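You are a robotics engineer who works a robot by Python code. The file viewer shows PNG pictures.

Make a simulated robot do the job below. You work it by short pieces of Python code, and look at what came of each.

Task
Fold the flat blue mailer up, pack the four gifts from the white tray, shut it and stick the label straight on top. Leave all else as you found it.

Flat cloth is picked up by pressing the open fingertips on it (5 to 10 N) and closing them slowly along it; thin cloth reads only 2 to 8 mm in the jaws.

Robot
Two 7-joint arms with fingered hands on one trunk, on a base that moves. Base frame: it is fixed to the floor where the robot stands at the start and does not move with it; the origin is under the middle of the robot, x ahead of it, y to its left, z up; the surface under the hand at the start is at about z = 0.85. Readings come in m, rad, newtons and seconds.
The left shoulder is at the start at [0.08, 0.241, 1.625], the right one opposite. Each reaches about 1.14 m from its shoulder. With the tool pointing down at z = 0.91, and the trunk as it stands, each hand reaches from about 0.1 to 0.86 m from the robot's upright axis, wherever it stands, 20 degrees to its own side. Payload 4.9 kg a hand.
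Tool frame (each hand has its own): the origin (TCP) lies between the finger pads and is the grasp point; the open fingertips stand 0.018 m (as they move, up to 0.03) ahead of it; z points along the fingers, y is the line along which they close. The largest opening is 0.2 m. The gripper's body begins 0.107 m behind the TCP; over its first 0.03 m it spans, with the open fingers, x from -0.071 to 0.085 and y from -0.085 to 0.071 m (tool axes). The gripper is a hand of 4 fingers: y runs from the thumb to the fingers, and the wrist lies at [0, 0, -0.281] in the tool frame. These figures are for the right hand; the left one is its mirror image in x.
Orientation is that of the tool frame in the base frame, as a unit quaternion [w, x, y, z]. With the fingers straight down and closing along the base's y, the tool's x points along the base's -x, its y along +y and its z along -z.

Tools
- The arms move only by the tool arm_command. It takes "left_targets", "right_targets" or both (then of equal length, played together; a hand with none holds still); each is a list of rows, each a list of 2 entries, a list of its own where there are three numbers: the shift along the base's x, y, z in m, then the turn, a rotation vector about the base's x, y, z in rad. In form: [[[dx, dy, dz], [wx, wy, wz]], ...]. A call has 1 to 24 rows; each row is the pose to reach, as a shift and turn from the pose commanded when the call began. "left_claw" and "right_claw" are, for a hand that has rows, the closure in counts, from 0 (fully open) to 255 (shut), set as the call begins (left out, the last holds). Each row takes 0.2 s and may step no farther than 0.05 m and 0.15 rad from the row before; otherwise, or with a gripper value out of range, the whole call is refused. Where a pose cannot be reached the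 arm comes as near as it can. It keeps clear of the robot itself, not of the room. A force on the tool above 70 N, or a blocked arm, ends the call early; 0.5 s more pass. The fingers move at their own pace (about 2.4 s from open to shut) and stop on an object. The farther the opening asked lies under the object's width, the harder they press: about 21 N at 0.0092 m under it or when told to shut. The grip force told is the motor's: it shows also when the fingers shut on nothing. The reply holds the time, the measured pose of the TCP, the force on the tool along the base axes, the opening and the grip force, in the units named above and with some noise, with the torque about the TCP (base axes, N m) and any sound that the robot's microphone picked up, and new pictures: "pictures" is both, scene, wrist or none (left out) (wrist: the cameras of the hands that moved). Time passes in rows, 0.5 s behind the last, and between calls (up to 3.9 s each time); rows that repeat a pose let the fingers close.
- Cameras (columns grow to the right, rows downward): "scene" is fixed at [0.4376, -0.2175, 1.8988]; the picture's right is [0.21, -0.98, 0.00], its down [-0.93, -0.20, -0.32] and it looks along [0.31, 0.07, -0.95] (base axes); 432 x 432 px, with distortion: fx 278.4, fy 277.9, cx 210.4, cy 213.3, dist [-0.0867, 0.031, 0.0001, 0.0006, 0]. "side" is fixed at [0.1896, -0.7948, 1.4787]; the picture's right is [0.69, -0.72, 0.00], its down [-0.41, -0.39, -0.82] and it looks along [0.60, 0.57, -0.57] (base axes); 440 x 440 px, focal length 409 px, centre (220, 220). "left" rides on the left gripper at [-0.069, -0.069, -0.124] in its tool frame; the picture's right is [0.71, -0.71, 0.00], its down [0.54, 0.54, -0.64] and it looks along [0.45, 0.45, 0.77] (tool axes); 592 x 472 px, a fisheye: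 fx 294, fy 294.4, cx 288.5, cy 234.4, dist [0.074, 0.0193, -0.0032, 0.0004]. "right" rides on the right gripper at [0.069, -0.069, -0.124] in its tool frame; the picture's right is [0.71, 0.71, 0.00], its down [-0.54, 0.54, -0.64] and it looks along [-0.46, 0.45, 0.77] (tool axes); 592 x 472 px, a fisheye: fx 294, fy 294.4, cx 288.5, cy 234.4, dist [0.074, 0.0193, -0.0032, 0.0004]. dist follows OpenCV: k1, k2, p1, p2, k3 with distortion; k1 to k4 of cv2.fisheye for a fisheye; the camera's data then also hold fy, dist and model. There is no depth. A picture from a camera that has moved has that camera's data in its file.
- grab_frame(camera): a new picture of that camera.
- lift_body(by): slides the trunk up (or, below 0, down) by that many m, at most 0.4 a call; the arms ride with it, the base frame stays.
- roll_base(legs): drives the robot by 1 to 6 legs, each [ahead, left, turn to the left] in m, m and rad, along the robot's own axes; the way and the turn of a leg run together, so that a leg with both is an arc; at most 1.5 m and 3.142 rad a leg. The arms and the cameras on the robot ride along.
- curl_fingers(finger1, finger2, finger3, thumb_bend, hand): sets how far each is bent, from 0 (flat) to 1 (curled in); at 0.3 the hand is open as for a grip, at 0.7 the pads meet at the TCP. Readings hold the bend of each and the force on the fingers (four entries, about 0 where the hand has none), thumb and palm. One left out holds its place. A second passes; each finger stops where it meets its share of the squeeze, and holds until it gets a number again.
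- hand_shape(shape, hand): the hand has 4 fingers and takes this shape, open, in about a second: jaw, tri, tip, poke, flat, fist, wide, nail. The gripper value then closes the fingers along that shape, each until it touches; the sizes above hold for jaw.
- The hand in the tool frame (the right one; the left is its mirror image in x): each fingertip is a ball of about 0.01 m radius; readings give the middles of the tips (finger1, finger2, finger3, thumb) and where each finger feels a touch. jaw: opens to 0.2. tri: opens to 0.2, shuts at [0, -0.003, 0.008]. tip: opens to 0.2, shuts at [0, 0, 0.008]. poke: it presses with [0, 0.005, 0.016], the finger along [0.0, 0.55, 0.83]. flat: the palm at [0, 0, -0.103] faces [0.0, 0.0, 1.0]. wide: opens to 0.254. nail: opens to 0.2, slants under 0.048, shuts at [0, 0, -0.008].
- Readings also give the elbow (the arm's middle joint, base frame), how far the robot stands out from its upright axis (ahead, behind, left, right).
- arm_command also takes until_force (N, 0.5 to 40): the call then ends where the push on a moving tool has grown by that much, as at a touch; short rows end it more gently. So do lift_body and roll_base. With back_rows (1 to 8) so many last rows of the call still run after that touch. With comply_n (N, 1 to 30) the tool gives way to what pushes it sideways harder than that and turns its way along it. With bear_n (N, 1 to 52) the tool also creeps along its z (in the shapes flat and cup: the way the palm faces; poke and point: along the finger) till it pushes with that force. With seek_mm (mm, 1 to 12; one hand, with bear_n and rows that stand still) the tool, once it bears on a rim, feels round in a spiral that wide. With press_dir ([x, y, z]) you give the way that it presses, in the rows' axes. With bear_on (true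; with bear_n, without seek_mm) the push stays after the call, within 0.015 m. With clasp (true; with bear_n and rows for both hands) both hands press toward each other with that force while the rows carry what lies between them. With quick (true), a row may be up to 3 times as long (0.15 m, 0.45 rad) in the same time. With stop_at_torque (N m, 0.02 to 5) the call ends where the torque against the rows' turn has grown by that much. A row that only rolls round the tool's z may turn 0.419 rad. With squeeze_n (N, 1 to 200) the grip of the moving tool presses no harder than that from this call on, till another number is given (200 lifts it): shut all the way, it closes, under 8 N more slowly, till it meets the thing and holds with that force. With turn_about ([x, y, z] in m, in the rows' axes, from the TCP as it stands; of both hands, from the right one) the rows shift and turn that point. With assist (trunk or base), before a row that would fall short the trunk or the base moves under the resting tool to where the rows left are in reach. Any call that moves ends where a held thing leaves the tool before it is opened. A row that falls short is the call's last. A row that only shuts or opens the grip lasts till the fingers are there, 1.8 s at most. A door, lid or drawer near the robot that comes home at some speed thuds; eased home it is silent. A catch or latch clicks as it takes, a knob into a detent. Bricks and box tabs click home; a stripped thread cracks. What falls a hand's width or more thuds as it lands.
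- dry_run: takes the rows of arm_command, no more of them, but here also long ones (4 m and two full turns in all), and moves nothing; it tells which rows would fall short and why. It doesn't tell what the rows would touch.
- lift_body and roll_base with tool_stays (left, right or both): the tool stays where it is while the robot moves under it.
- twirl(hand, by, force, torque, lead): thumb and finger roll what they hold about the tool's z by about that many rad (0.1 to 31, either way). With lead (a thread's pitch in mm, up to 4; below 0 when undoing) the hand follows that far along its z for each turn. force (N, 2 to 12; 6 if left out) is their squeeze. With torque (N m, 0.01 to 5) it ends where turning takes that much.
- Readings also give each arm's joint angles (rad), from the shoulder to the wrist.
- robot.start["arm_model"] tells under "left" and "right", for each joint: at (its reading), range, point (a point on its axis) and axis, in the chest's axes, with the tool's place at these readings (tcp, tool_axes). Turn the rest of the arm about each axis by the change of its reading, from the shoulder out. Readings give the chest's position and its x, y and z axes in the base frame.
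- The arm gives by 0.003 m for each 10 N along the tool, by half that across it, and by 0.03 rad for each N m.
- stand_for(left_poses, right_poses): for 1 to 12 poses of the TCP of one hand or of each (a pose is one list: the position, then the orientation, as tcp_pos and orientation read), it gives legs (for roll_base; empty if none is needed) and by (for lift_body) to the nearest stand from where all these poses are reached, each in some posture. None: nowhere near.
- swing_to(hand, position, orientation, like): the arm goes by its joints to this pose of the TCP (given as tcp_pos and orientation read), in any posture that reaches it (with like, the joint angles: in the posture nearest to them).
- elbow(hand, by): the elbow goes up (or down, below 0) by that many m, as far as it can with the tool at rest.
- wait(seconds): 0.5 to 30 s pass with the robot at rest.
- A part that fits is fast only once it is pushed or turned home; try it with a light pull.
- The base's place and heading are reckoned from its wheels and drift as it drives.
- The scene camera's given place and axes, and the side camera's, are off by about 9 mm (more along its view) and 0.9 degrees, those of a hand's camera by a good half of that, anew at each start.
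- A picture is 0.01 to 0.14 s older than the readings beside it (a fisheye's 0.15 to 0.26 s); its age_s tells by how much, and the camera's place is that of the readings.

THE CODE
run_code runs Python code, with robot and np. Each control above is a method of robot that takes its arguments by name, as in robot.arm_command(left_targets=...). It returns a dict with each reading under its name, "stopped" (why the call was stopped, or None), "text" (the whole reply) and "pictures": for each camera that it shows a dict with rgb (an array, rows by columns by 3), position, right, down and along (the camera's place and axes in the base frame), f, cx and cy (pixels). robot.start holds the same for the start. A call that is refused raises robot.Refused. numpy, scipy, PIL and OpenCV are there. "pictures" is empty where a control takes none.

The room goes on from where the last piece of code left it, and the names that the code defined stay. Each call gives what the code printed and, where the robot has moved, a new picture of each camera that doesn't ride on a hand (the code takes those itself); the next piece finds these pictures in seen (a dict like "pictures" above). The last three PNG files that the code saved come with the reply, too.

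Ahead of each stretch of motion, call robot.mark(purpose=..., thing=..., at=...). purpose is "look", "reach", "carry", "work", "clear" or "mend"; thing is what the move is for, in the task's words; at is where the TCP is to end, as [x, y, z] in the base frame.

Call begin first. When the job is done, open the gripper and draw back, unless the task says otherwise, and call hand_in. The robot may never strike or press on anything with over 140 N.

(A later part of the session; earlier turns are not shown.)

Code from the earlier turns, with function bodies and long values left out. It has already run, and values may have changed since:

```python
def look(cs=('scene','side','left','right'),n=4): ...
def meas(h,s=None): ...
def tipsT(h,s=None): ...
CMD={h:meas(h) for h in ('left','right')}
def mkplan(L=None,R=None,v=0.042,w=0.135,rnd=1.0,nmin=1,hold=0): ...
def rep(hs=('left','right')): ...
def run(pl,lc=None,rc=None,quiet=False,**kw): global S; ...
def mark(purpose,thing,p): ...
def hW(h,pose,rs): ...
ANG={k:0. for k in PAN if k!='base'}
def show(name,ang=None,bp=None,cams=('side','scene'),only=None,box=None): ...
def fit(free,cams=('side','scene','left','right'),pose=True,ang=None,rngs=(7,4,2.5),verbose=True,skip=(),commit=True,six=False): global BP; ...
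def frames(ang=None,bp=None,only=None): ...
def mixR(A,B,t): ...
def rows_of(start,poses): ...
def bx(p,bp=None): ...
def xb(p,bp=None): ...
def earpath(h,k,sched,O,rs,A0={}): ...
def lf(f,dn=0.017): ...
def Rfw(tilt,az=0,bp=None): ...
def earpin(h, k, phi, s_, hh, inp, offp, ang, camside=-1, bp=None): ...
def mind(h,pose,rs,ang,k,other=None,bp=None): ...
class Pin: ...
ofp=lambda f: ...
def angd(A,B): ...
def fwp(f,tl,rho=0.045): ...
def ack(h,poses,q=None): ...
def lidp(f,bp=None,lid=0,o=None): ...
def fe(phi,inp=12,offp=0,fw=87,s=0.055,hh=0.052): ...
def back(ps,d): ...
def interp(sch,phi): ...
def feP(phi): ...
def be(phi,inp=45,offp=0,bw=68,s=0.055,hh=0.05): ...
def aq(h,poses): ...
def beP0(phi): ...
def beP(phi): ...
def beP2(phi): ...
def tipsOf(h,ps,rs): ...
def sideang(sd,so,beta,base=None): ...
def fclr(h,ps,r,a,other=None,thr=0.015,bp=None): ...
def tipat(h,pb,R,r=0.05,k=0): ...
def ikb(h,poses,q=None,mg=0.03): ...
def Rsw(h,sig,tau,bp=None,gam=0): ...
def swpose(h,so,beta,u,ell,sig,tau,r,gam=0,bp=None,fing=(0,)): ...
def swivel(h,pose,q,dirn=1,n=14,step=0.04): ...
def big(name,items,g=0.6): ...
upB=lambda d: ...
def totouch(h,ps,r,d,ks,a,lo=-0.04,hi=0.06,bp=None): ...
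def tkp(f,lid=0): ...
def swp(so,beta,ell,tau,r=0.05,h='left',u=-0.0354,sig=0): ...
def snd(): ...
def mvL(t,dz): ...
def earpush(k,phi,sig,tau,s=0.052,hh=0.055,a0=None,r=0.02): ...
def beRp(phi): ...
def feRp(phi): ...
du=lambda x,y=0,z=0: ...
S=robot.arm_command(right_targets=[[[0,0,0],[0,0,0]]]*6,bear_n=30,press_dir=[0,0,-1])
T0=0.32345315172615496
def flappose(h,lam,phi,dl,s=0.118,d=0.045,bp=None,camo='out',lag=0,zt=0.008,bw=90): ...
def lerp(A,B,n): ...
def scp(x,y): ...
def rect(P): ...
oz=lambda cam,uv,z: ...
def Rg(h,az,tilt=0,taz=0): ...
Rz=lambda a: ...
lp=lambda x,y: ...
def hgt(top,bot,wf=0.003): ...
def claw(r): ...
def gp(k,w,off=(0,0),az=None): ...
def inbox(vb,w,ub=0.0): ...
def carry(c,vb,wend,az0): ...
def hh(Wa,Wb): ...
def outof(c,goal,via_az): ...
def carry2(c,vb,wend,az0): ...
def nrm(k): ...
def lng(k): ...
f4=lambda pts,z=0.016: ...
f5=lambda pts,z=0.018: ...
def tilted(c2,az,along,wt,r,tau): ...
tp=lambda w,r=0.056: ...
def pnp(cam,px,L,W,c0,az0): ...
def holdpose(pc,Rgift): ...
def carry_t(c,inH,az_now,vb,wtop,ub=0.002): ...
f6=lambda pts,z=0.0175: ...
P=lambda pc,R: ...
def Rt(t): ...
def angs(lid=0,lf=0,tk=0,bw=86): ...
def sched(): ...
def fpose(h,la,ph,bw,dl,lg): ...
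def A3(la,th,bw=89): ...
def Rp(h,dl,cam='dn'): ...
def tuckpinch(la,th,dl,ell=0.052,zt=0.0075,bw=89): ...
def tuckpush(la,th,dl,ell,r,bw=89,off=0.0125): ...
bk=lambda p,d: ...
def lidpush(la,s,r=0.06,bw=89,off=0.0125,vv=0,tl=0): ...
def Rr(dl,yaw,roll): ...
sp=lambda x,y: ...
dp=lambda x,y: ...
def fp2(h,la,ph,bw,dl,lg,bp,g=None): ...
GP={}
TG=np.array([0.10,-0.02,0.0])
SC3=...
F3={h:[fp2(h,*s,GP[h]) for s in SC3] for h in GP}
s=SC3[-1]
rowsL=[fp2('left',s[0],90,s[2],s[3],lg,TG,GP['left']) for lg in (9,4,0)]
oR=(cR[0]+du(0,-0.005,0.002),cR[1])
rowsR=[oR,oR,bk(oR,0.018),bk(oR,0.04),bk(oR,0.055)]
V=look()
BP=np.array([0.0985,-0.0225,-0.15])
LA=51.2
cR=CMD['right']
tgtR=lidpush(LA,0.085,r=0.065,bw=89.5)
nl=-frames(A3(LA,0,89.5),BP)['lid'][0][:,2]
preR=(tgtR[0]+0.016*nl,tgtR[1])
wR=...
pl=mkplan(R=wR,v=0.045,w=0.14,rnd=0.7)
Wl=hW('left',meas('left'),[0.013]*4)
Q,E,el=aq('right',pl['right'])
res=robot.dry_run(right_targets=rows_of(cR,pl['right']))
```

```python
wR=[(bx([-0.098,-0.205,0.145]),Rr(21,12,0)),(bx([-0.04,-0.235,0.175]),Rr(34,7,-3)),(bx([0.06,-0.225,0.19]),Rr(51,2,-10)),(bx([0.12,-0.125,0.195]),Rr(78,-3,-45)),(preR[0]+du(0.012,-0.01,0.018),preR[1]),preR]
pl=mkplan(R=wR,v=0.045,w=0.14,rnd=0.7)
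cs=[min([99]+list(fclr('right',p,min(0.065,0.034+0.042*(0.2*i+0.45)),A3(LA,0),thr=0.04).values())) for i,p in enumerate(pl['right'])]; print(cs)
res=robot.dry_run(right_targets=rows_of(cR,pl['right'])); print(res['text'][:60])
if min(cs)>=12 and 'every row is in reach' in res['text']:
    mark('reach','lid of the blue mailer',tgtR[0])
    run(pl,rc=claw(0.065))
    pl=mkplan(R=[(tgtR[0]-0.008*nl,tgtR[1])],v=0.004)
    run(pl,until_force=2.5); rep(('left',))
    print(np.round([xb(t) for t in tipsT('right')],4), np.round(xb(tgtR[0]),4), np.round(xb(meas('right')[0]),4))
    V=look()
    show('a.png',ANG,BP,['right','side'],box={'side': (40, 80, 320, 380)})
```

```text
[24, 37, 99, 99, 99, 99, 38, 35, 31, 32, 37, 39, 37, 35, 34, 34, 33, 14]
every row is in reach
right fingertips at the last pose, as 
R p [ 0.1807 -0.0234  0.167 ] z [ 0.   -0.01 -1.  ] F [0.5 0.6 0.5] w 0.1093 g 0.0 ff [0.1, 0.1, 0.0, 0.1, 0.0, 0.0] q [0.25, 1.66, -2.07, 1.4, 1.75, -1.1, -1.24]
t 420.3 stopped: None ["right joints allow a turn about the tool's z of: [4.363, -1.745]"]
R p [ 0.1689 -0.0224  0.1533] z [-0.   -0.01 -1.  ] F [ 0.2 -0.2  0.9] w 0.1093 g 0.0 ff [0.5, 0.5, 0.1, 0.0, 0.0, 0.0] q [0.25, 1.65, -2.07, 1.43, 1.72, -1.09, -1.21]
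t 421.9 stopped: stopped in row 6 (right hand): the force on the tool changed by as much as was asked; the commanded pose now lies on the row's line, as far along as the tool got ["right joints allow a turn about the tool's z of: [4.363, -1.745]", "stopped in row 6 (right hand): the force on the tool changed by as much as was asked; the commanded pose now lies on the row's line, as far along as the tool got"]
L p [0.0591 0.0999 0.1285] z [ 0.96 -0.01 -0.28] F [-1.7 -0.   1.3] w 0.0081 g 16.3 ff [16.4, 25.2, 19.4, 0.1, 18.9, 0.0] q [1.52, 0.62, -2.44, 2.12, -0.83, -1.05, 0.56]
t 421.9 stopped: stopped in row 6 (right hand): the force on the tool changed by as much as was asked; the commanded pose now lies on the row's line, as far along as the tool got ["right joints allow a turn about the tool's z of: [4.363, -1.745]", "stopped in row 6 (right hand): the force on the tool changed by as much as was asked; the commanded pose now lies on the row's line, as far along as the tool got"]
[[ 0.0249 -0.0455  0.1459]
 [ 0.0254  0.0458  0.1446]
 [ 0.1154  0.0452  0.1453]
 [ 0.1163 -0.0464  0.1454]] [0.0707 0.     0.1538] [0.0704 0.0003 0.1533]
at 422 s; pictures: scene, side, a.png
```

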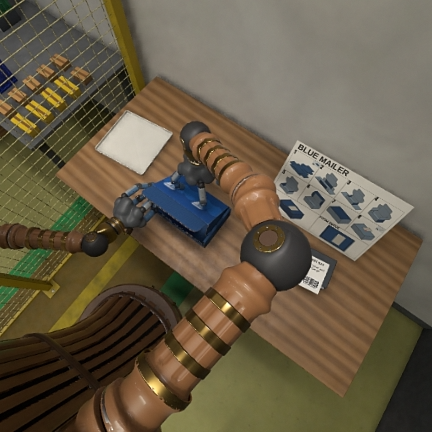

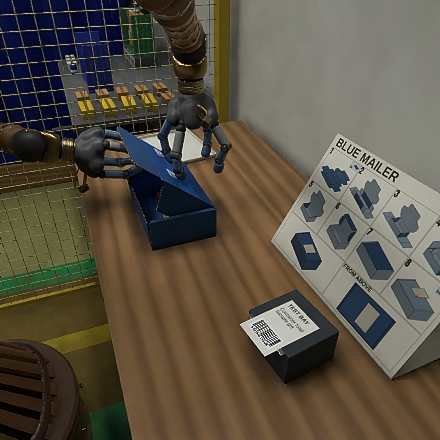

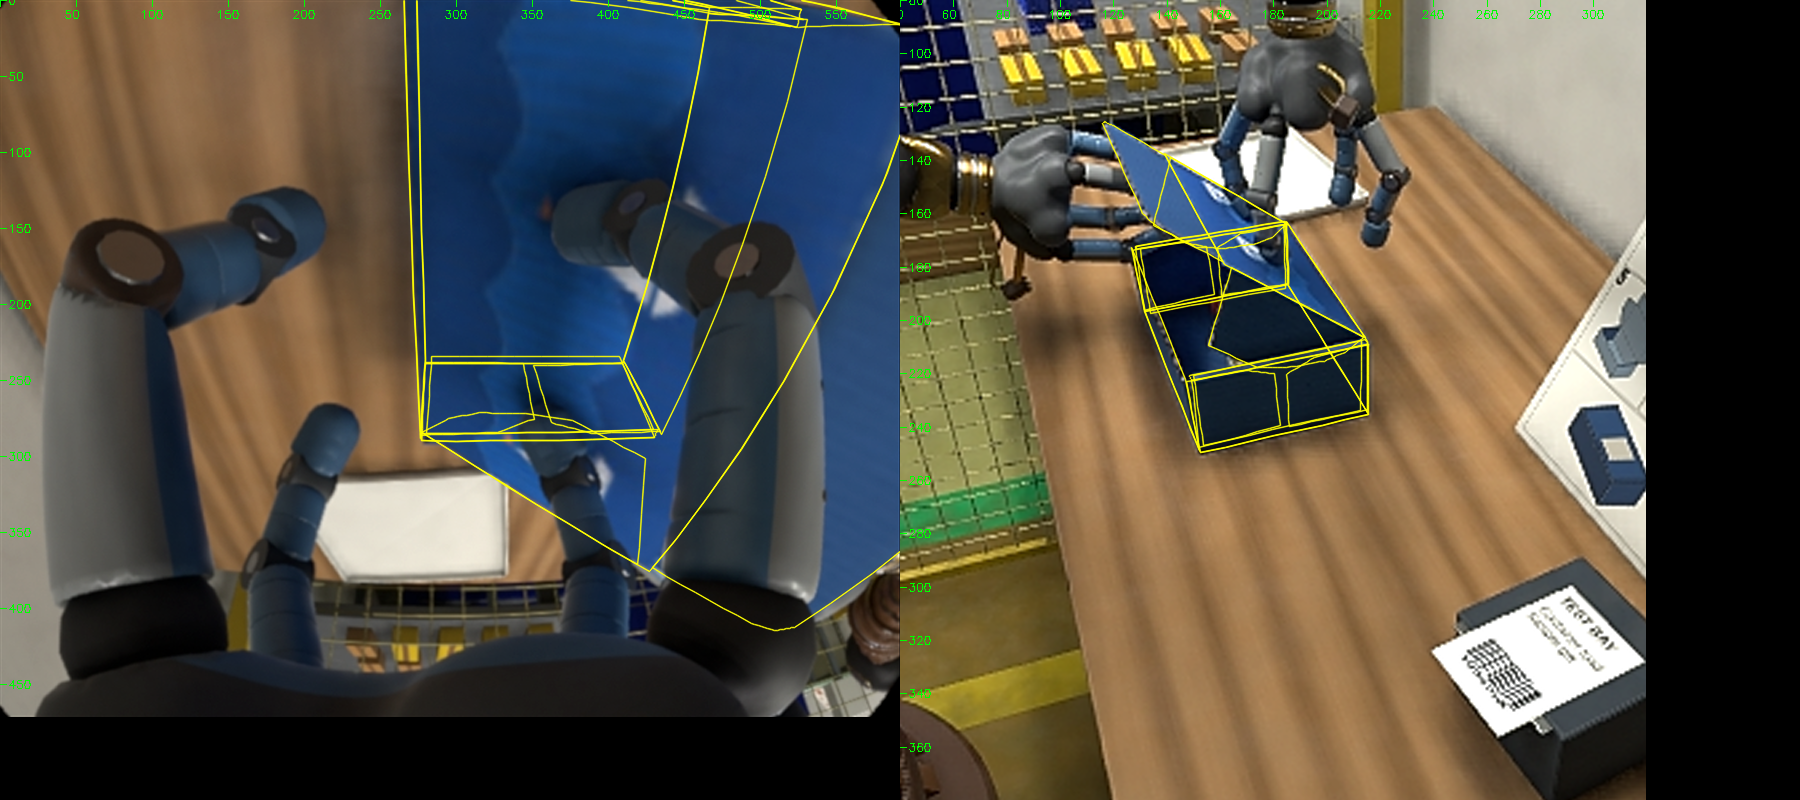

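```python
cL,cR=CMD['left'],CMD['right']
oR=(cR[0]-0.0015*nl,cR[1]); oL=(cL[0]+du(0,0.001,0.003),cL[1])
mark('clear','lid flap of the blue mailer',bk(oL,0.02)[0])
run({'left':[cL,oL,oL,bk(oL,0.012)],'right':[oR]*4},lc=claw(0.033)); snd()
V=look()
fit(['lid'],rngs=(7,4,2.5))
show('b.png',ANG,BP,['scene','side'],box={'side': (40, 80, 320, 380), 'scene': (90, 100, 310, 320)})
```

```text
L p [0.0454 0.1004 0.1344] z [ 0.96 -0.01 -0.28] F [0.2 0.2 0. ] w 0.0462 g 0.0 ff [0.1, 0.0, 0.0, 0.1, 0.0, 0.0] q [1.48, 0.66, -2.45, 2.15, -0.83, -1.11, 0.6]
R p [ 0.1685 -0.0247  0.1554] z [-0.   -0.01 -1.  ] F [ 1.5 -0.1  2.3] w 0.1089 g 0.0 ff [1.9, 1.6, 0.1, 0.1, 0.0, 0.0] q [0.26, 1.65, -2.07, 1.44, 1.72, -1.09, -1.21]
t 423.4 stopped: None ["left joints allow a turn about the tool's z of: [4.363, -2.443]", "right joints allow a turn about the tool's z of: [4.363, -1.745]"]
SOUND: []
BP [ 0.0977 -0.024  -0.0137] {'lid': (51.5, 59)} n [355, 169, 82, 49] med 0.62
at 423 s; pictures: scene, side, b.png
```

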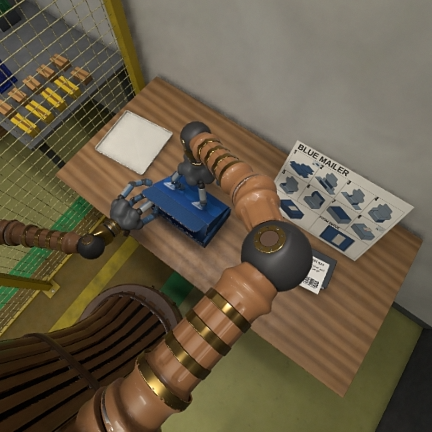

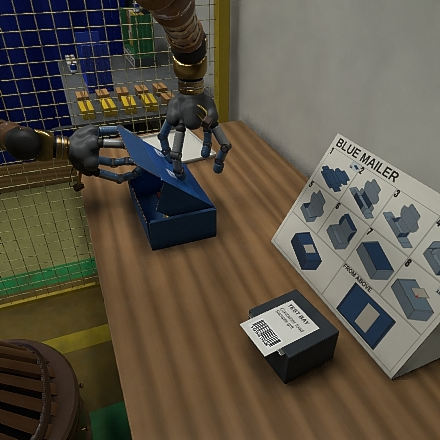

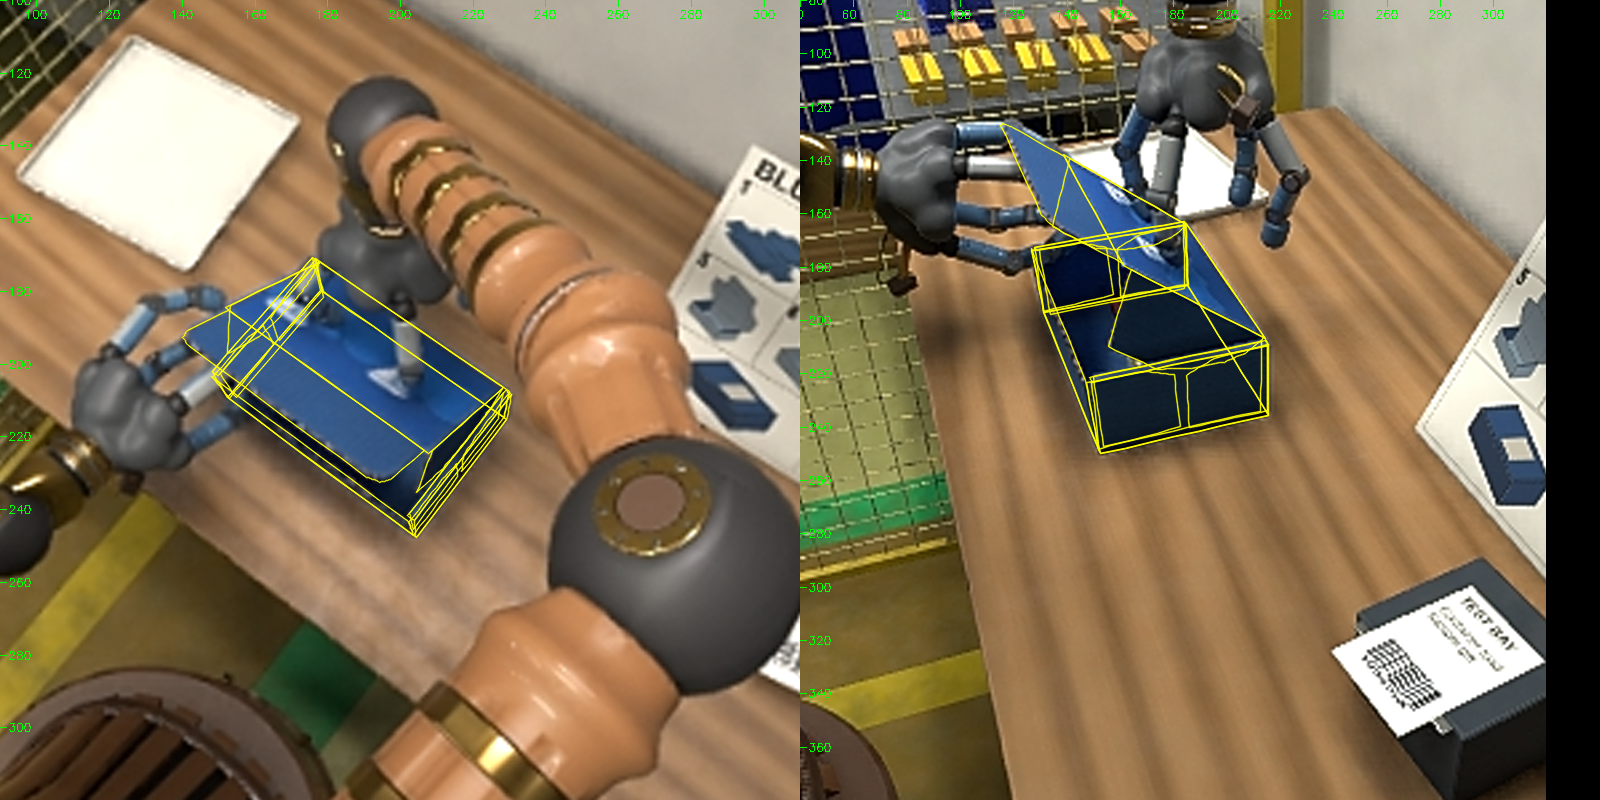

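```python
BP=np.array([0.098,-0.0232,-0.05]); LA=51.4
cL=CMD['left']
gL=tuckpinch(LA,0,32,ell=0.054,bw=89.5)
preL=bk(gL,0.05)
wL=[bk(cL,0.05),(bx([-0.15,0.085,0.185]),mixR(cL[1],gL[1],0.5)),(preL[0]+du(-0.016,0.02,-0.004),gL[1]),preL,gL]
pl=mkplan(L=wL,v=0.032,w=0.12,rnd=0.6)
print(len(pl['left']),[min([99]+list(fclr('left',p,0.033,A3(LA,0),thr=0.04).values())) for p in pl['left']])
Wr=hW('right',meas('right'),[0.065]*4); print([hh(Wr,hW('left',p,[0.033]*4)) for p in pl['left']])
TS=[(51,3,22),(50.5,9,13),(49.5,18,6),(48.5,28,2),(47.5,38,0),(46.5,49,0),(45.5,60,0)]
seq=[tuckpinch(*t,ell=0.054,bw=89.5) for t in TS]
Q,E,el=aq('left',pl['left']+seq); print(np.round(Q[::2],2),max(E))
for t,p in zip(TS,seq): print(t,np.round(xb(p[0]),3),fclr('left',p,0.013,A3(t[0],t[1]),thr=0.02))
res=robot.dry_run(left_targets=rows_of(cL,pl['left']+seq)); print(res['text'][:260])
```

```text
10 [13, 26, 28, 30, 24, 19, 23, 21, 6, 7]
[0.074, 0.09, 0.101, 0.114, 0.12, 0.122, 0.124, 0.111, 0.093, 0.069]
[[ 1.5   0.68 -2.5   2.2  -0.84 -1.16  0.6 ]
 [ 1.49  0.69 -2.57  2.33 -0.79 -1.31  0.52]
 [ 1.44  0.59 -2.53  2.43 -0.7  -1.47  0.35]
 [ 1.38  0.38 -2.4   2.47 -0.63 -1.61  0.11]
 [ 1.35  0.23 -2.28  2.38 -0.61 -1.56 -0.02]
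 [ 1.35  0.34 -2.35  2.28 -0.76 -1.38  0.19]
 [ 1.33  0.44 -2.48  2.14 -1.12 -1.27  0.53]
 [ 1.31  0.45 -2.51  2.05 -1.27 -1.26  0.68]
 [ 1.31  0.45 -2.5   2.01 -1.28 -1.24  0.71]] 0.0006720434140709761
(51, 3, 22) [-0.092  0.     0.219] {'f1:tk': -2, 'f2:tk': -7, 'f3:tk': -7, 'th:tk': -2}
(50.5, 9, 13) [-0.094 -0.     0.215] {'f1:tk': -3, 'f2:tk': -7, 'f3:tk': -7, 'th:tk': -3}
(49.5, 18, 6) [-0.096 -0.     0.21 ] {'f1:tk': -3, 'f2:tk': -7, 'f3:tk': -7, 'th:tk': -3}
(48.5, 28, 2) [-0.097 -0.     0.203] {'f1:tk': -3, 'f2:tk': -6, 'f3:tk': -6, 'th:tk': -3}
(47.5, 38, 0) [-0.096  0.     0.197] {'f1:tk': -3, 'f2:tk': -6, 'f3:tk': -6, 'th:tk': -3}
(46.5, 49, 0) [-0.094  0.     0.189] {'f1:tk': -3, 'f2:tk': -6, 'f3:tk': -6, 'th:tk': -3}
(45.5, 60, 0) [-0.091  0.     0.182] {'f1:tk': -3, 'f2:tk': -6, 'f3:tk': -6, 'th:tk': -3}
every row is in reach
left fingertips at the last pose, as now bent (base frame): [[0.696, -0.042, 1.008], [0.695, -0.042, 1.055], [0.715, 0.0, 1.055], [0.716, 0.001, 1.009]]
at 423 s; pictures: scene, side
```

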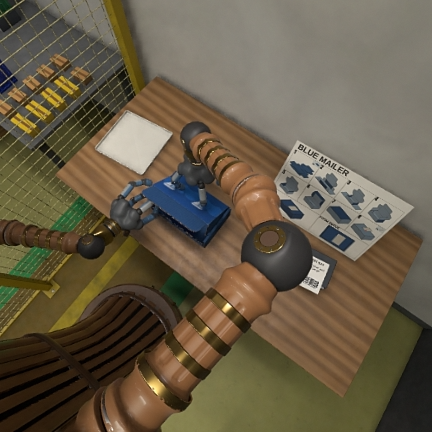

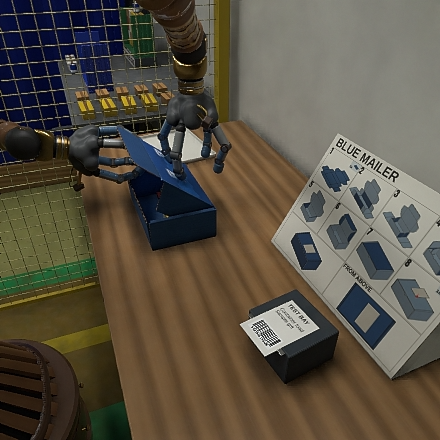

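```python
tdir=frames(A3(LA,0,89.5),BP)['tk'][0][:,0]
preL=(gL[0]+0.048*tdir,gL[1])
wL=[bk(cL,0.05),(bx([-0.15,0.085,0.188]),mixR(cL[1],gL[1],0.5)),(preL[0]+du(-0.016,0.02,0.0),gL[1]),preL,(gL[0]+0.03*tdir,gL[1]),gL]
pl=mkplan(L=wL,v=0.03,w=0.12,rnd=0.5)
cs=[min([99]+list(fclr('left',p,0.033,A3(LA,0),thr=0.04).values())) for p in pl['left']]; print(cs)
res=robot.dry_run(left_targets=rows_of(cL,pl['left'])); print(res['text'][:40])
if min(cs)>=6 and 'every row is in reach' in res['text']:
    mark('reach','tuck flap of the blue mailer',gL[0])
    run(pl); snd(); rep(('right',))
    V=look()
    fit(['lid','tk'],rngs=(7,4,2.5))
    print(np.round(CMD['left'][0]-meas('left')[0],4))
    show('a.png',ANG,BP,['left','side'],box={'side': (40, 80, 320, 380)})
```

```text
[13, 26, 27, 28, 22, 17, 24, 24, 10, 7]
every row is in reach
left fingertips at
L p [ 0.0079 -0.0206  0.2246] z [ 0.85 -0.01 -0.52] F [-0.3  0.2 -0.4] w 0.046 g 0.1 ff [0.0, 0.1, 0.1, 0.1, 0.1, 0.0] q [1.08, 0.36, -2.06, 2.35, -0.54, -1.58, 0.11]
t 426.6 stopped: None ["left joints allow a turn about the tool's z of: [4.887, -2.967]"]
SOUND: []
R p [ 0.1701 -0.023   0.1546] z [-0.   -0.01 -1.  ] F [1.1 0.4 2.1] w 0.1098 g 0.1 ff [0.3, 2.1, 0.0, 0.0, 0.0, 0.0] q [0.26, 1.65, -2.07, 1.44, 1.72, -1.09, -1.2]
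t 426.6 stopped: None ["left joints allow a turn about the tool's z of: [4.887, -2.967]"]
BP [ 0.0966 -0.0242 -0.1658] {'lid': (51.5, 88), 'tk': (1.2, 123)} n [360, 175, 210, 45] med 0.76
[-0.0004 -0.0025 -0.0029]
at 427 s; pictures: scene, side, a.png
```

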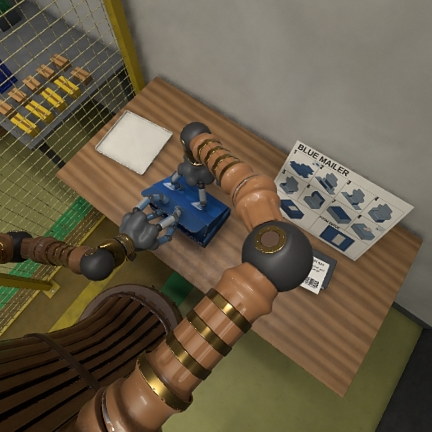

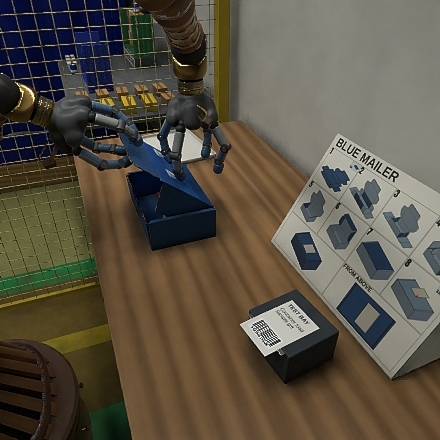

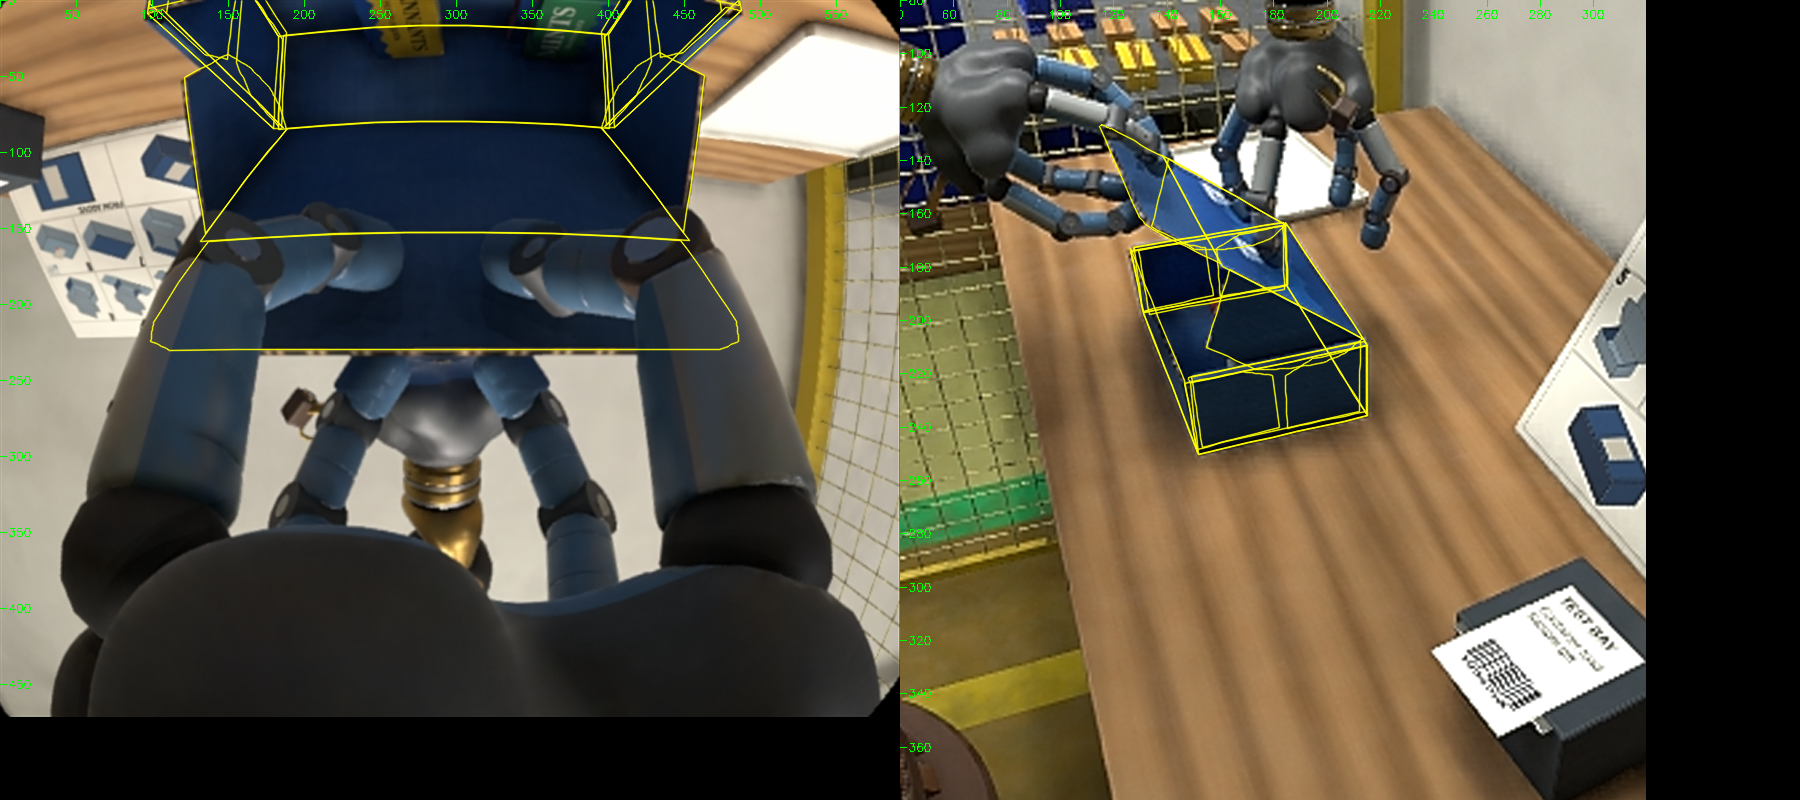

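```python
BP=np.array([0.0972,-0.0238,-0.1])
m=meas('left'); CMD['left']=(0.3*CMD['left'][0]+0.7*m[0],CMD['left'][1])
gL=tuckpinch(51.4,0.5,32,ell=0.054,bw=89.5)
mark('reach','tuck flap of the blue mailer',gL[0])
run({'left':[gL]*4},lc=255,squeeze_n=16); rep(('right',))
F=frames(A3(51.4,0.5,89.5),BP); t=np.mean(tipsT('left'),0); loc=F['tk'][0].T@(t-F['tk'][1]); m=meas('left')
ELL=float(loc[0]-T0); ZT=float((m[1].T@(t-m[0]))[2]); print(np.round(loc,4),ELL,ZT,np.round(S['left_moment'],2))
R_ref=CMD['right']; l_ref=lidpush(51.4,0.085,r=0.065,bw=89.5)[0]
def Rat(la,s=0.085,extra=0): 
    n_=-frames(A3(la,0,89.5),BP)['lid'][0][:,2]
    return (R_ref[0]+lidpush(la,s,r=0.065,bw=89.5)[0]-l_ref-extra*n_,R_ref[1])
TS=[(51.2,2,24.5),(51,6,17),(50.5,13,10),(49.5,22,4),(48.5,32,0),(47.8,40,-2)]
if abs(ELL-0.054)<0.008:
    rl=[tuckpinch(*t_,ell=ELL,zt=ZT,bw=89.5) for t_ in TS]; rr=[Rat(t_[0]) for t_ in TS]
    mark('work','tuck flap of the blue mailer',rl[-1][0])
    run({'left':rl,'right':rr},until_force=18); snd()
    V=look(); ANG.update(A3(47.8,40,89.5))
    fit(['lid','tk'],rngs=(9,6,4,2.5)); print(np.round(S['left_moment'],2))
    show('a.png',ANG,BP,['left','side'],box={'side': (40, 80, 320, 380)})
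```

```text
L p [ 0.007  -0.0233  0.2218] z [ 0.85 -0.01 -0.52] F [-0.  -0.2 -0.6] w 0.013 g 0.0 ff [0.0, 0.0, 0.1, 0.0, 0.0, 0.1] q [1.09, 0.36, -2.08, 2.34, -0.55, -1.58, 0.12]
t 427.9 stopped: None ["left joints allow a turn about the tool's z of: [4.887, -2.967]"]
R p [ 0.17   -0.0228  0.1547] z [-0. -0. -1.] F [ 1.1 -0.3  2.2] w 0.1095 g 0.2 ff [0.0, 1.9, 0.0, 0.0, 0.0, 0.1] q [0.26, 1.65, -2.07, 1.44, 1.72, -1.09, -1.21]
t 427.9 stopped: None ["left joints allow a turn about the tool's z of: [4.887, -2.967]"]
[ 0.376  -0.0004 -0.0014] 0.0525547493563554 0.008825000000000024 [ 0.   -0.03  0.  ]
L p [-0.0013 -0.0263  0.1932] z [ 1.   -0.01  0.04] F [-1.5  0.7 -0.6] w 0.0045 g 16.5 ff [19.0, 16.3, 16.6, 0.0, 19.0, 0.0] q [1.08, 0.55, -2.43, 2.03, -1.26, -1.41, 0.76]
R p [ 0.1713 -0.0248  0.1589] z [ 0.   -0.01 -1.  ] F [-0.3 -0.7 -0.8] w 0.1095 g 0.1 ff [0.1, 0.0, 0.0, 0.1, 0.0, 0.1] q [0.26, 1.65, -2.07, 1.43, 1.72, -1.1, -1.22]
t 429.9 stopped: None ["left joints allow a turn about the tool's z of: [4.014, -2.269]", "right joints allow a turn about the tool's z of: [4.363, -1.745]"]
SOUND: []
BP [ 0.103  -0.0252  0.926 ] {'lid': (53.4, 58), 'tk': (20.2, 143)} n [342, 134, 120, 46] med 0.75
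[0.14 0.25 0.04]
at 430 s; pictures: scene, side, a.png
```

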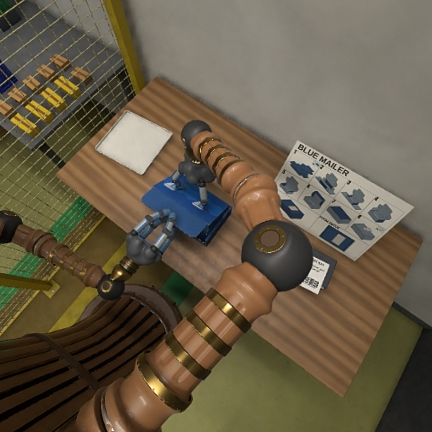

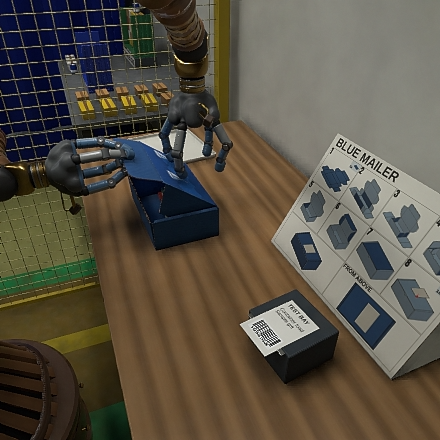

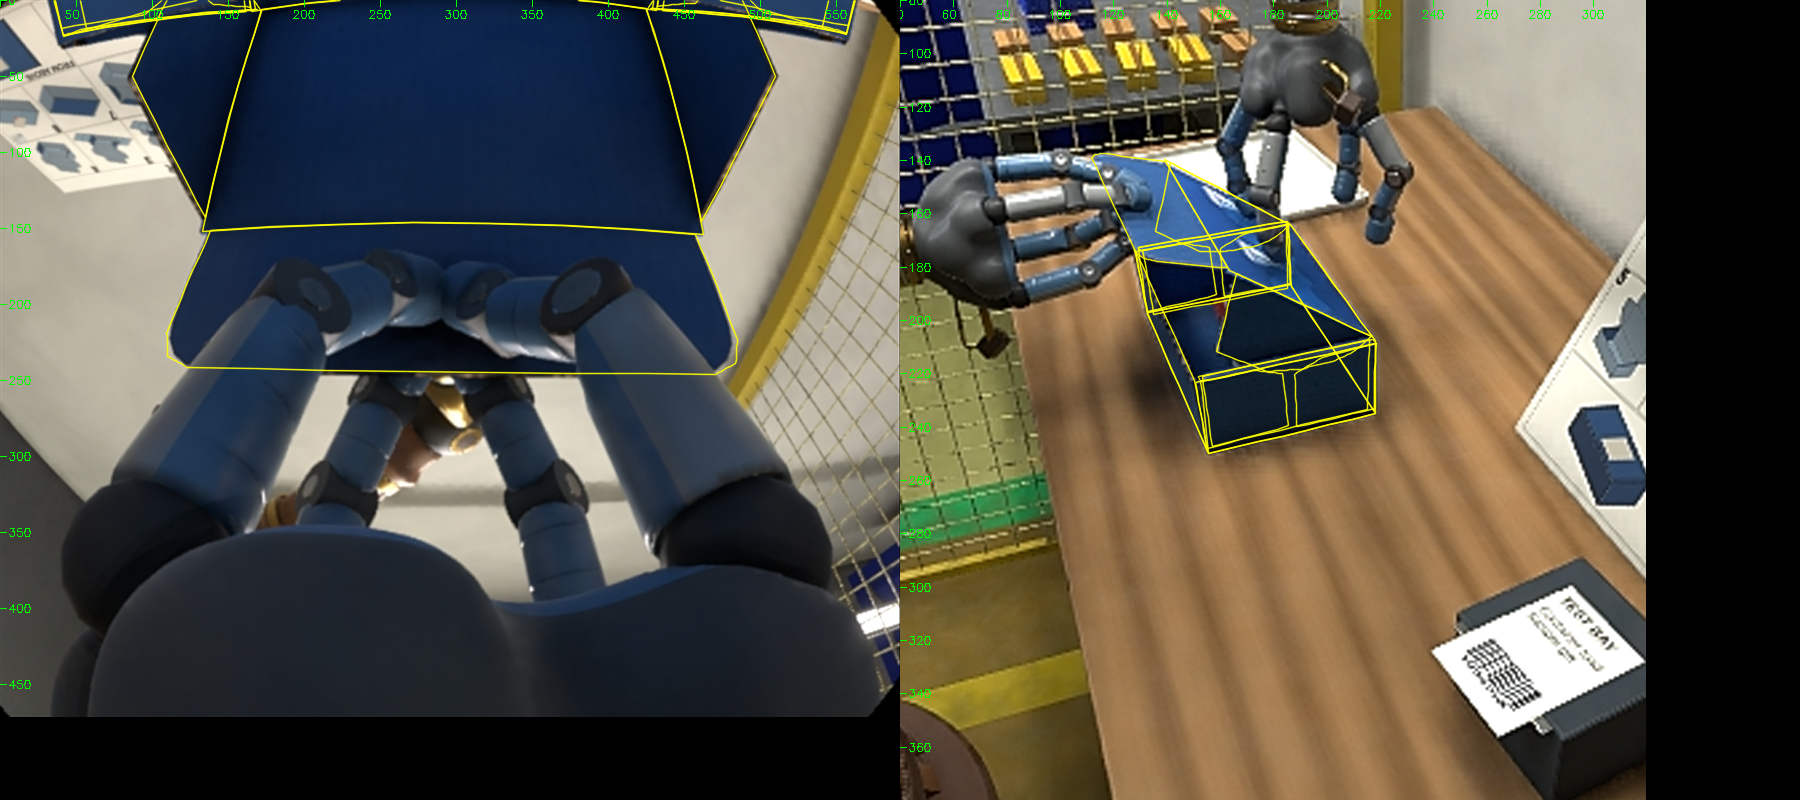

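```python
BP=np.array([0.103,-0.0245,0.6])
F=frames(A3(53.4,20.2,89.5),BP); t=np.mean(tipsT('left'),0); loc=F['tk'][0].T@(t-F['tk'][1]); m=meas('left')
ELL=float(loc[0]-T0); ZT=float((m[1].T@(t-m[0]))[2]); print(np.round(loc,4),ELL,ZT,np.round(CMD['left'][0]-m[0],4),np.round(CMD['right'][0]-meas('right')[0],4))
ELL=0.053; ZT=0.0075
for h in ('left','right'):
    m=meas(h); CMD[h]=(0.3*CMD[h][0]+0.7*m[0],CMD[h][1])
BP[2]=0.3
rl=[tuckpinch(*t_,ell=ELL,zt=ZT,bw=89.5) for t_ in [(51.5,24,-4),(49,29,-6),(46.5,33.5,-8),(45,36,-9)]]
rr=[lidpush(45,s_,r=0.065,bw=89.5,off=o) for s_,o in ((0.075,0.0145),(0.062,0.0145),(0.05,0.014),(0.045,0.0125))]
print(np.round([p[0]-CMD['left'][0] for p in rl],4),np.round([p[0]-CMD['right'][0] for p in rr],4))
nxt=[tuckpinch(45,th,-9,ell=ELL,zt=ZT,bw=89.5) for th in (44,52,60)]
res=robot.dry_run(left_targets=rows_of(CMD['left'],rl+nxt)); print(res['text'][:100])
print(fclr('left',nxt[-1],0.013,A3(45,60),thr=0.05),fclr('right',rr[-1],0.065,A3(45,60),thr=0.03))
if 'every row is in reach' in res['text']:
    mark('work','tuck flap of the blue mailer',rl[-1][0])
    run({'left':rl,'right':rr},until_force=15); snd()
    V=look(); ANG.update(A3(45,36,89.5))
    fit(['lid','tk'],rngs=(9,6,4,2.5)); print(np.round(S['left_moment'],2))
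    show('a.png',ANG,BP,['left','side'],box={'side': (40, 80, 320, 380)})
    F=frames(ANG,BP); print([np.round(F['lid'][0].T@(t-F['lid'][1]),4).tolist() for t in tipsT('right')[:2]])
```

```text
[ 0.3765 -0.0012 -0.0005] 0.05305140276011866 0.008075000000000008 [0.0015 0.0026 0.0003] [ 0.0008  0.0023 -0.0032]
[[0.0027 0.0005 0.0034]
 [0.0067 0.0005 0.0062]
 [0.0112 0.0005 0.0093]
 [0.014  0.0005 0.0113]] [[ 0.0178  0.     -0.004 ]
 [ 0.0269  0.0001 -0.0133]
 [ 0.0349  0.0001 -0.0222]
 [ 0.0374  0.0001 -0.0268]]
every row is in reach
left fingertips at the last pose, as now bent (base frame): [[0.71, -0.032, 1.
{'f1:lid': 43, 'f1:tk': -3, 'f2:lid': 41, 'f2:tk': -5, 'f3:lid': 41, 'f3:tk': -5, 'th:lid': 43, 'th:tk': -3, 'body:table': 45} {'f1:lid': -2, 'f2:lid': -2}
L p [ 0.0139 -0.0262  0.2029] z [0.99 0.   0.15] F [-0.6 -0.2  0. ] w 0.0043 g 15.9 ff [27.2, 19.0, 19.2, 0.1, 19.4, 0.0] q [1.04, 0.54, -2.38, 1.96, -1.37, -1.4, 0.82]
R p [ 0.2113 -0.0258  0.1324] z [ 0. -0. -1.] F [ 0.8 -0.2  3. ] w 0.109 g 0.0 ff [2.6, 0.0, 0.0, 0.0, 0.1, 0.1] q [0.21, 1.58, -2.06, 1.26, 1.74, -1.11, -1.34]
t 433.1 stopped: None ["left joints allow a turn about the tool's z of: [4.014, -2.094]", "right joints allow a turn about the tool's z of: [4.538, -1.571]"]
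SOUND: []
BP [ 0.1059 -0.025   1.1194] {'lid': (46.5, 43), 'tk': (30.2, 148)} n [347, 154, 95, 82] med 0.70
[ 0.24  0.39 -0.05]
[[0.209, -0.0483, -0.0148], [0.2075, 0.0436, -0.0147]]
at 433 s; pictures: scene, side, a.png
```

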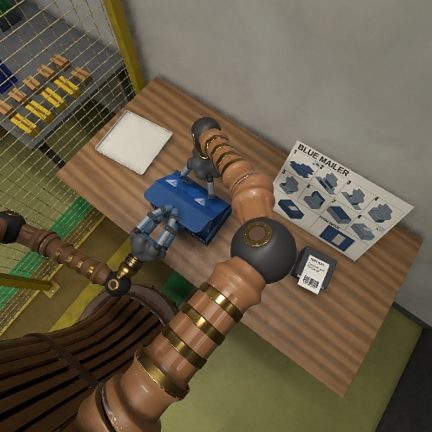

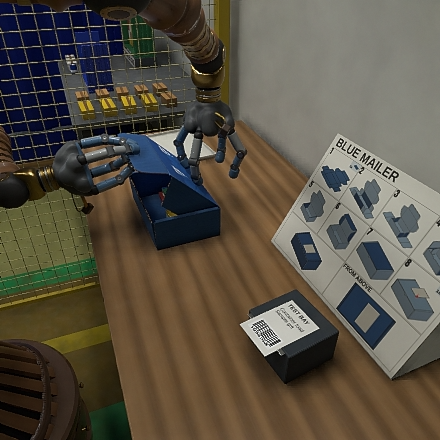

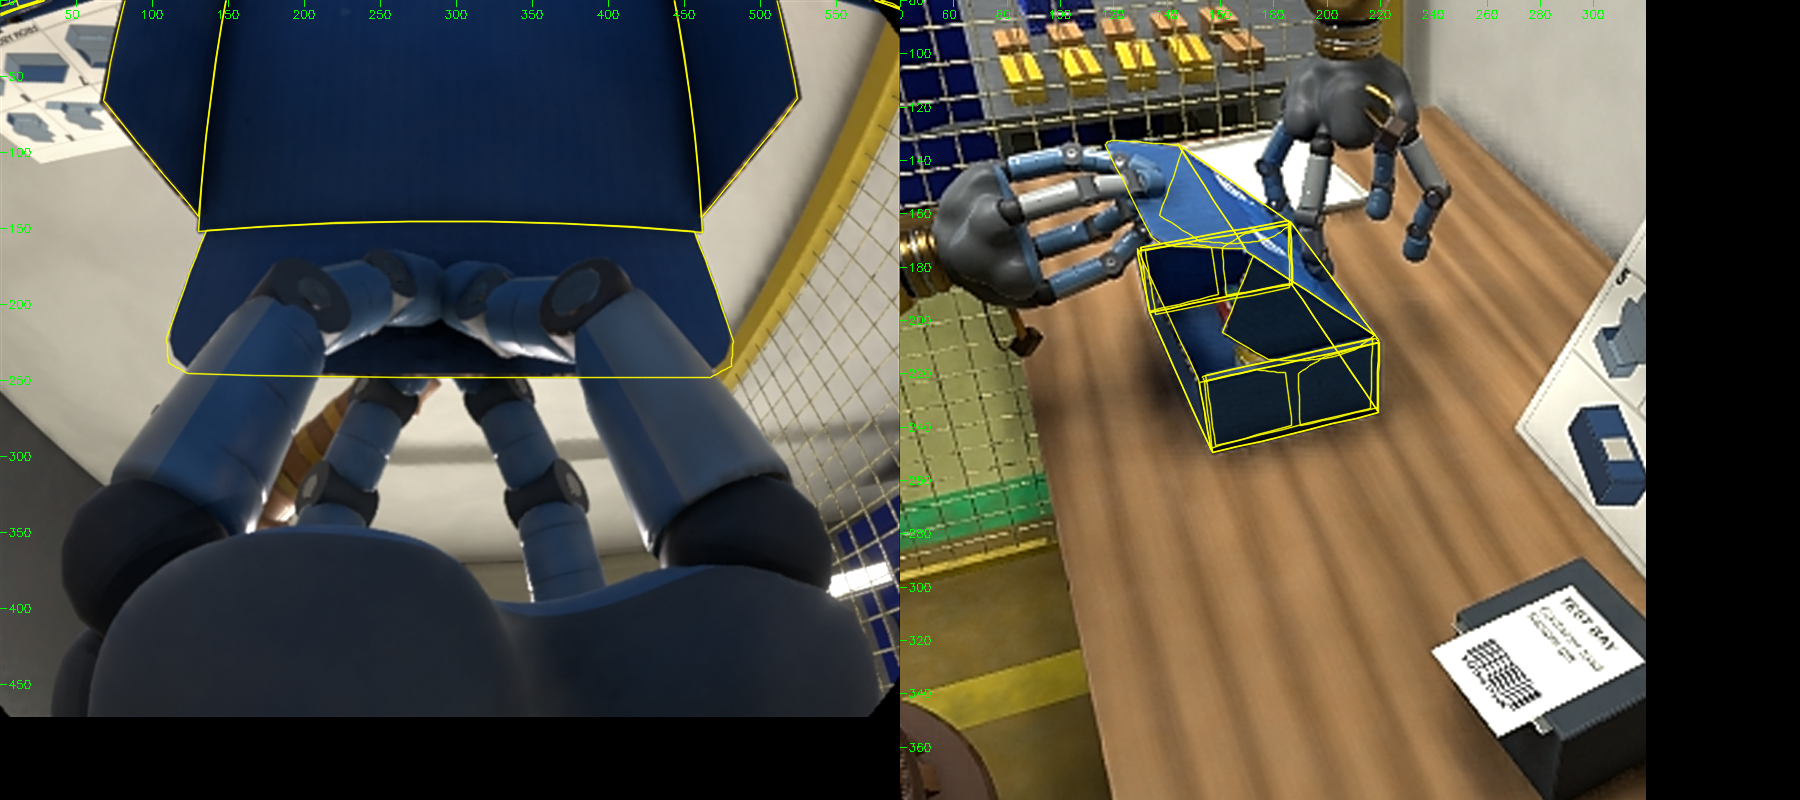

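```python
BP=np.array([0.106,-0.025,0.7])
rl=[tuckpinch(*t_,ell=ELL,zt=ZT,bw=89.5) for t_ in [(46,36,-12),(45.7,43,-14.5),(45.5,50,-15),(45.5,57,-15),(45.5,63,-14)]]
print(np.round([p[0]-CMD['left'][0] for p in rl],4), np.round(CMD['left'][0]-meas('left')[0],4))
print(fclr('left',rl[-1],0.013,A3(45,63),thr=0.05))
res=robot.dry_run(left_targets=rows_of(CMD['left'],rl)); print(res['text'][:100])
if 'every row is in reach' in res['text']:
    mark('work','tuck flap of the blue mailer',rl[-1][0])
    run({'left':rl},until_force=20); snd(); rep(('right',))
    V=look(); ANG.update(A3(47,55,89.5))
    fit(['lid','tk'],rngs=(12,8,5,2.5)); print(np.round(S['left_moment'],2))
    show('a.png',ANG,BP,['left','side'],box={'side': (40, 80, 320, 380)})
    F=frames(ANG,BP); print([np.round(F['lid'][0].T@(t-F['lid'][1]),4).tolist() for t in tipsT('right')[:2]], np.round(F['tk'][0].T@(np.mean(tipsT('left'),0)-F['tk'][1]),4))
```

```text
[[ 0.0009 -0.0012 -0.0033]
 [ 0.0011 -0.0012 -0.0092]
 [ 0.0016 -0.0011 -0.0151]
 [ 0.0026 -0.0011 -0.0215]
 [ 0.004  -0.0011 -0.0268]] [-0.0008  0.0012  0.0016]
{'f1:fw': 45, 'f1:lid': 44, 'f1:tk': -2, 'f2:lid': 42, 'f2:tk': -6, 'f3:lid': 42, 'f3:tk': -6, 'th:fw': 45, 'th:lid': 44, 'th:tk': -2, 'body:table': 31}
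every row is in reach
left fingertips at the last pose, as now bent (base frame): [[0.713, -0.035, 1
L p [ 0.0146 -0.0265  0.1795] z [0.97 0.01 0.26] F [-5.8  0.9  4.9] w 0.0049 g 16.1 ff [18.7, 20.4, 21.8, 0.1, 19.7, 0.0] q [1.01, 0.51, -2.38, 1.81, -1.52, -1.42, 0.97]
t 434.8 stopped: None ["left joints allow a turn about the tool's z of: [4.189, -1.92]"]
SOUND: []
R p [ 0.2115 -0.026   0.1324] z [ 0.01 -0.   -1.  ] F [ 3.5 -0.7  2.9] w 0.1091 g 0.1 ff [3.8, 0.5, 0.1, 0.0, 0.1, 0.0] q [0.21, 1.58, -2.06, 1.25, 1.74, -1.1, -1.34]
t 434.8 stopped: None ["left joints allow a turn about the tool's z of: [4.189, -1.92]"]
BP [ 0.1094 -0.0264  1.1475] {'lid': (48.2, 44), 'tk': (50.6, 152)} n [325, 129, 115, 81] med 0.73
[ 0.01 -0.06  0.04]
[[0.2102, -0.0472, -0.0142], [0.2089, 0.0455, -0.0143]] [0.3755 0.0006 0.0006]
at 435 s; pictures: scene, side, a.png
```

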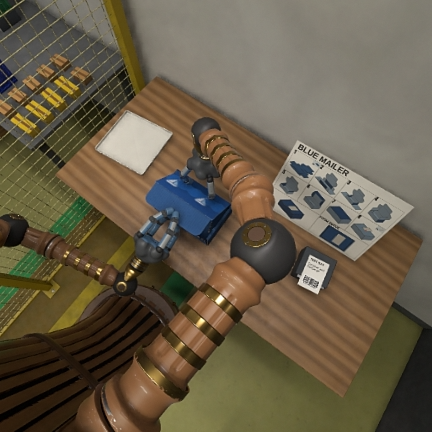

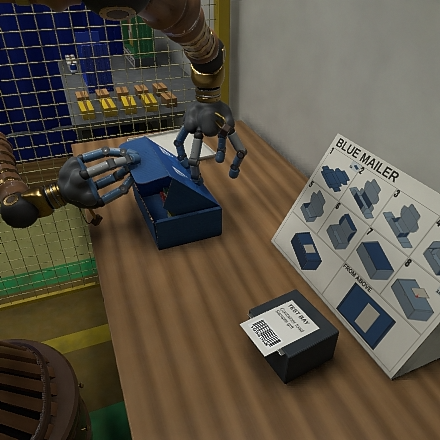

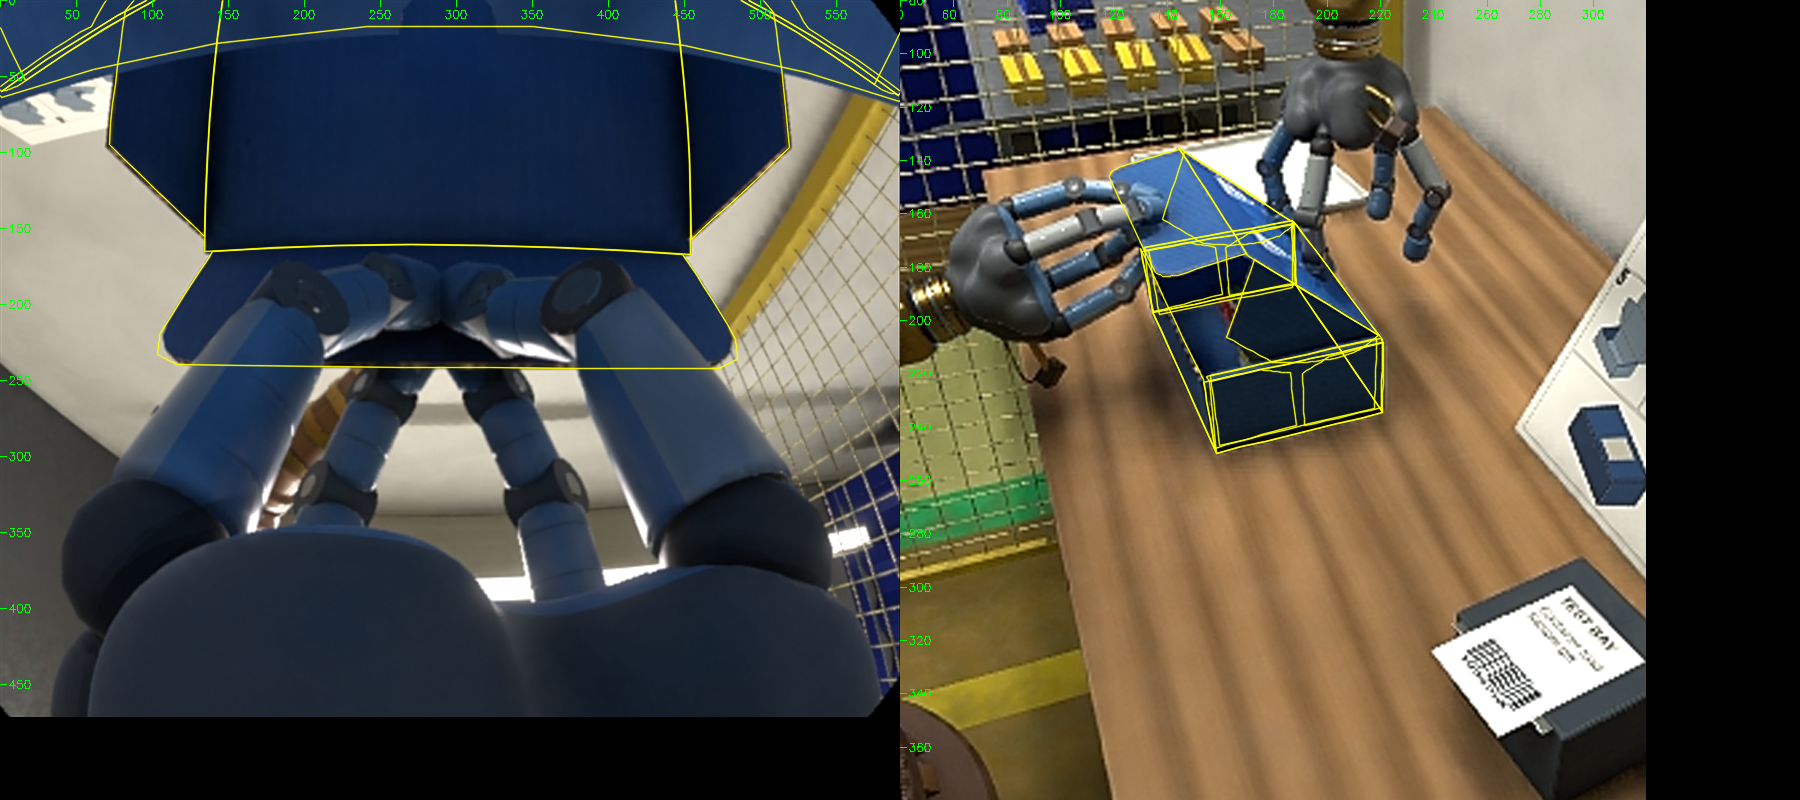

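```python
V=look()
rep()
show('a.png',ANG,BP,('side','scene'))
big('b.png',[('left',(0,0,592,472),1.5),('right',(0,0,592,472),1.5)],0.7)
big('c.png',[('side',(0,0,440,440),2),('scene',(0,0,432,432),2)],0.7)
```

```text
L p [ 0.0146 -0.0265  0.1795] z [0.97 0.01 0.26] F [-5.8  0.9  4.9] w 0.0049 g 16.1 ff [18.7, 20.4, 21.8, 0.1, 19.7, 0.0] q [1.01, 0.51, -2.38, 1.81, -1.52, -1.42, 0.97]
R p [ 0.2115 -0.026   0.1324] z [ 0.01 -0.   -1.  ] F [ 3.5 -0.7  2.9] w 0.1091 g 0.1 ff [3.8, 0.5, 0.1, 0.0, 0.1, 0.0] q [0.21, 1.58, -2.06, 1.25, 1.74, -1.1, -1.34]
t 434.8 stopped: None ["left joints allow a turn about the tool's z of: [4.189, -1.92]"]
at 435 s; pictures: a.png, b.png, c.png
```

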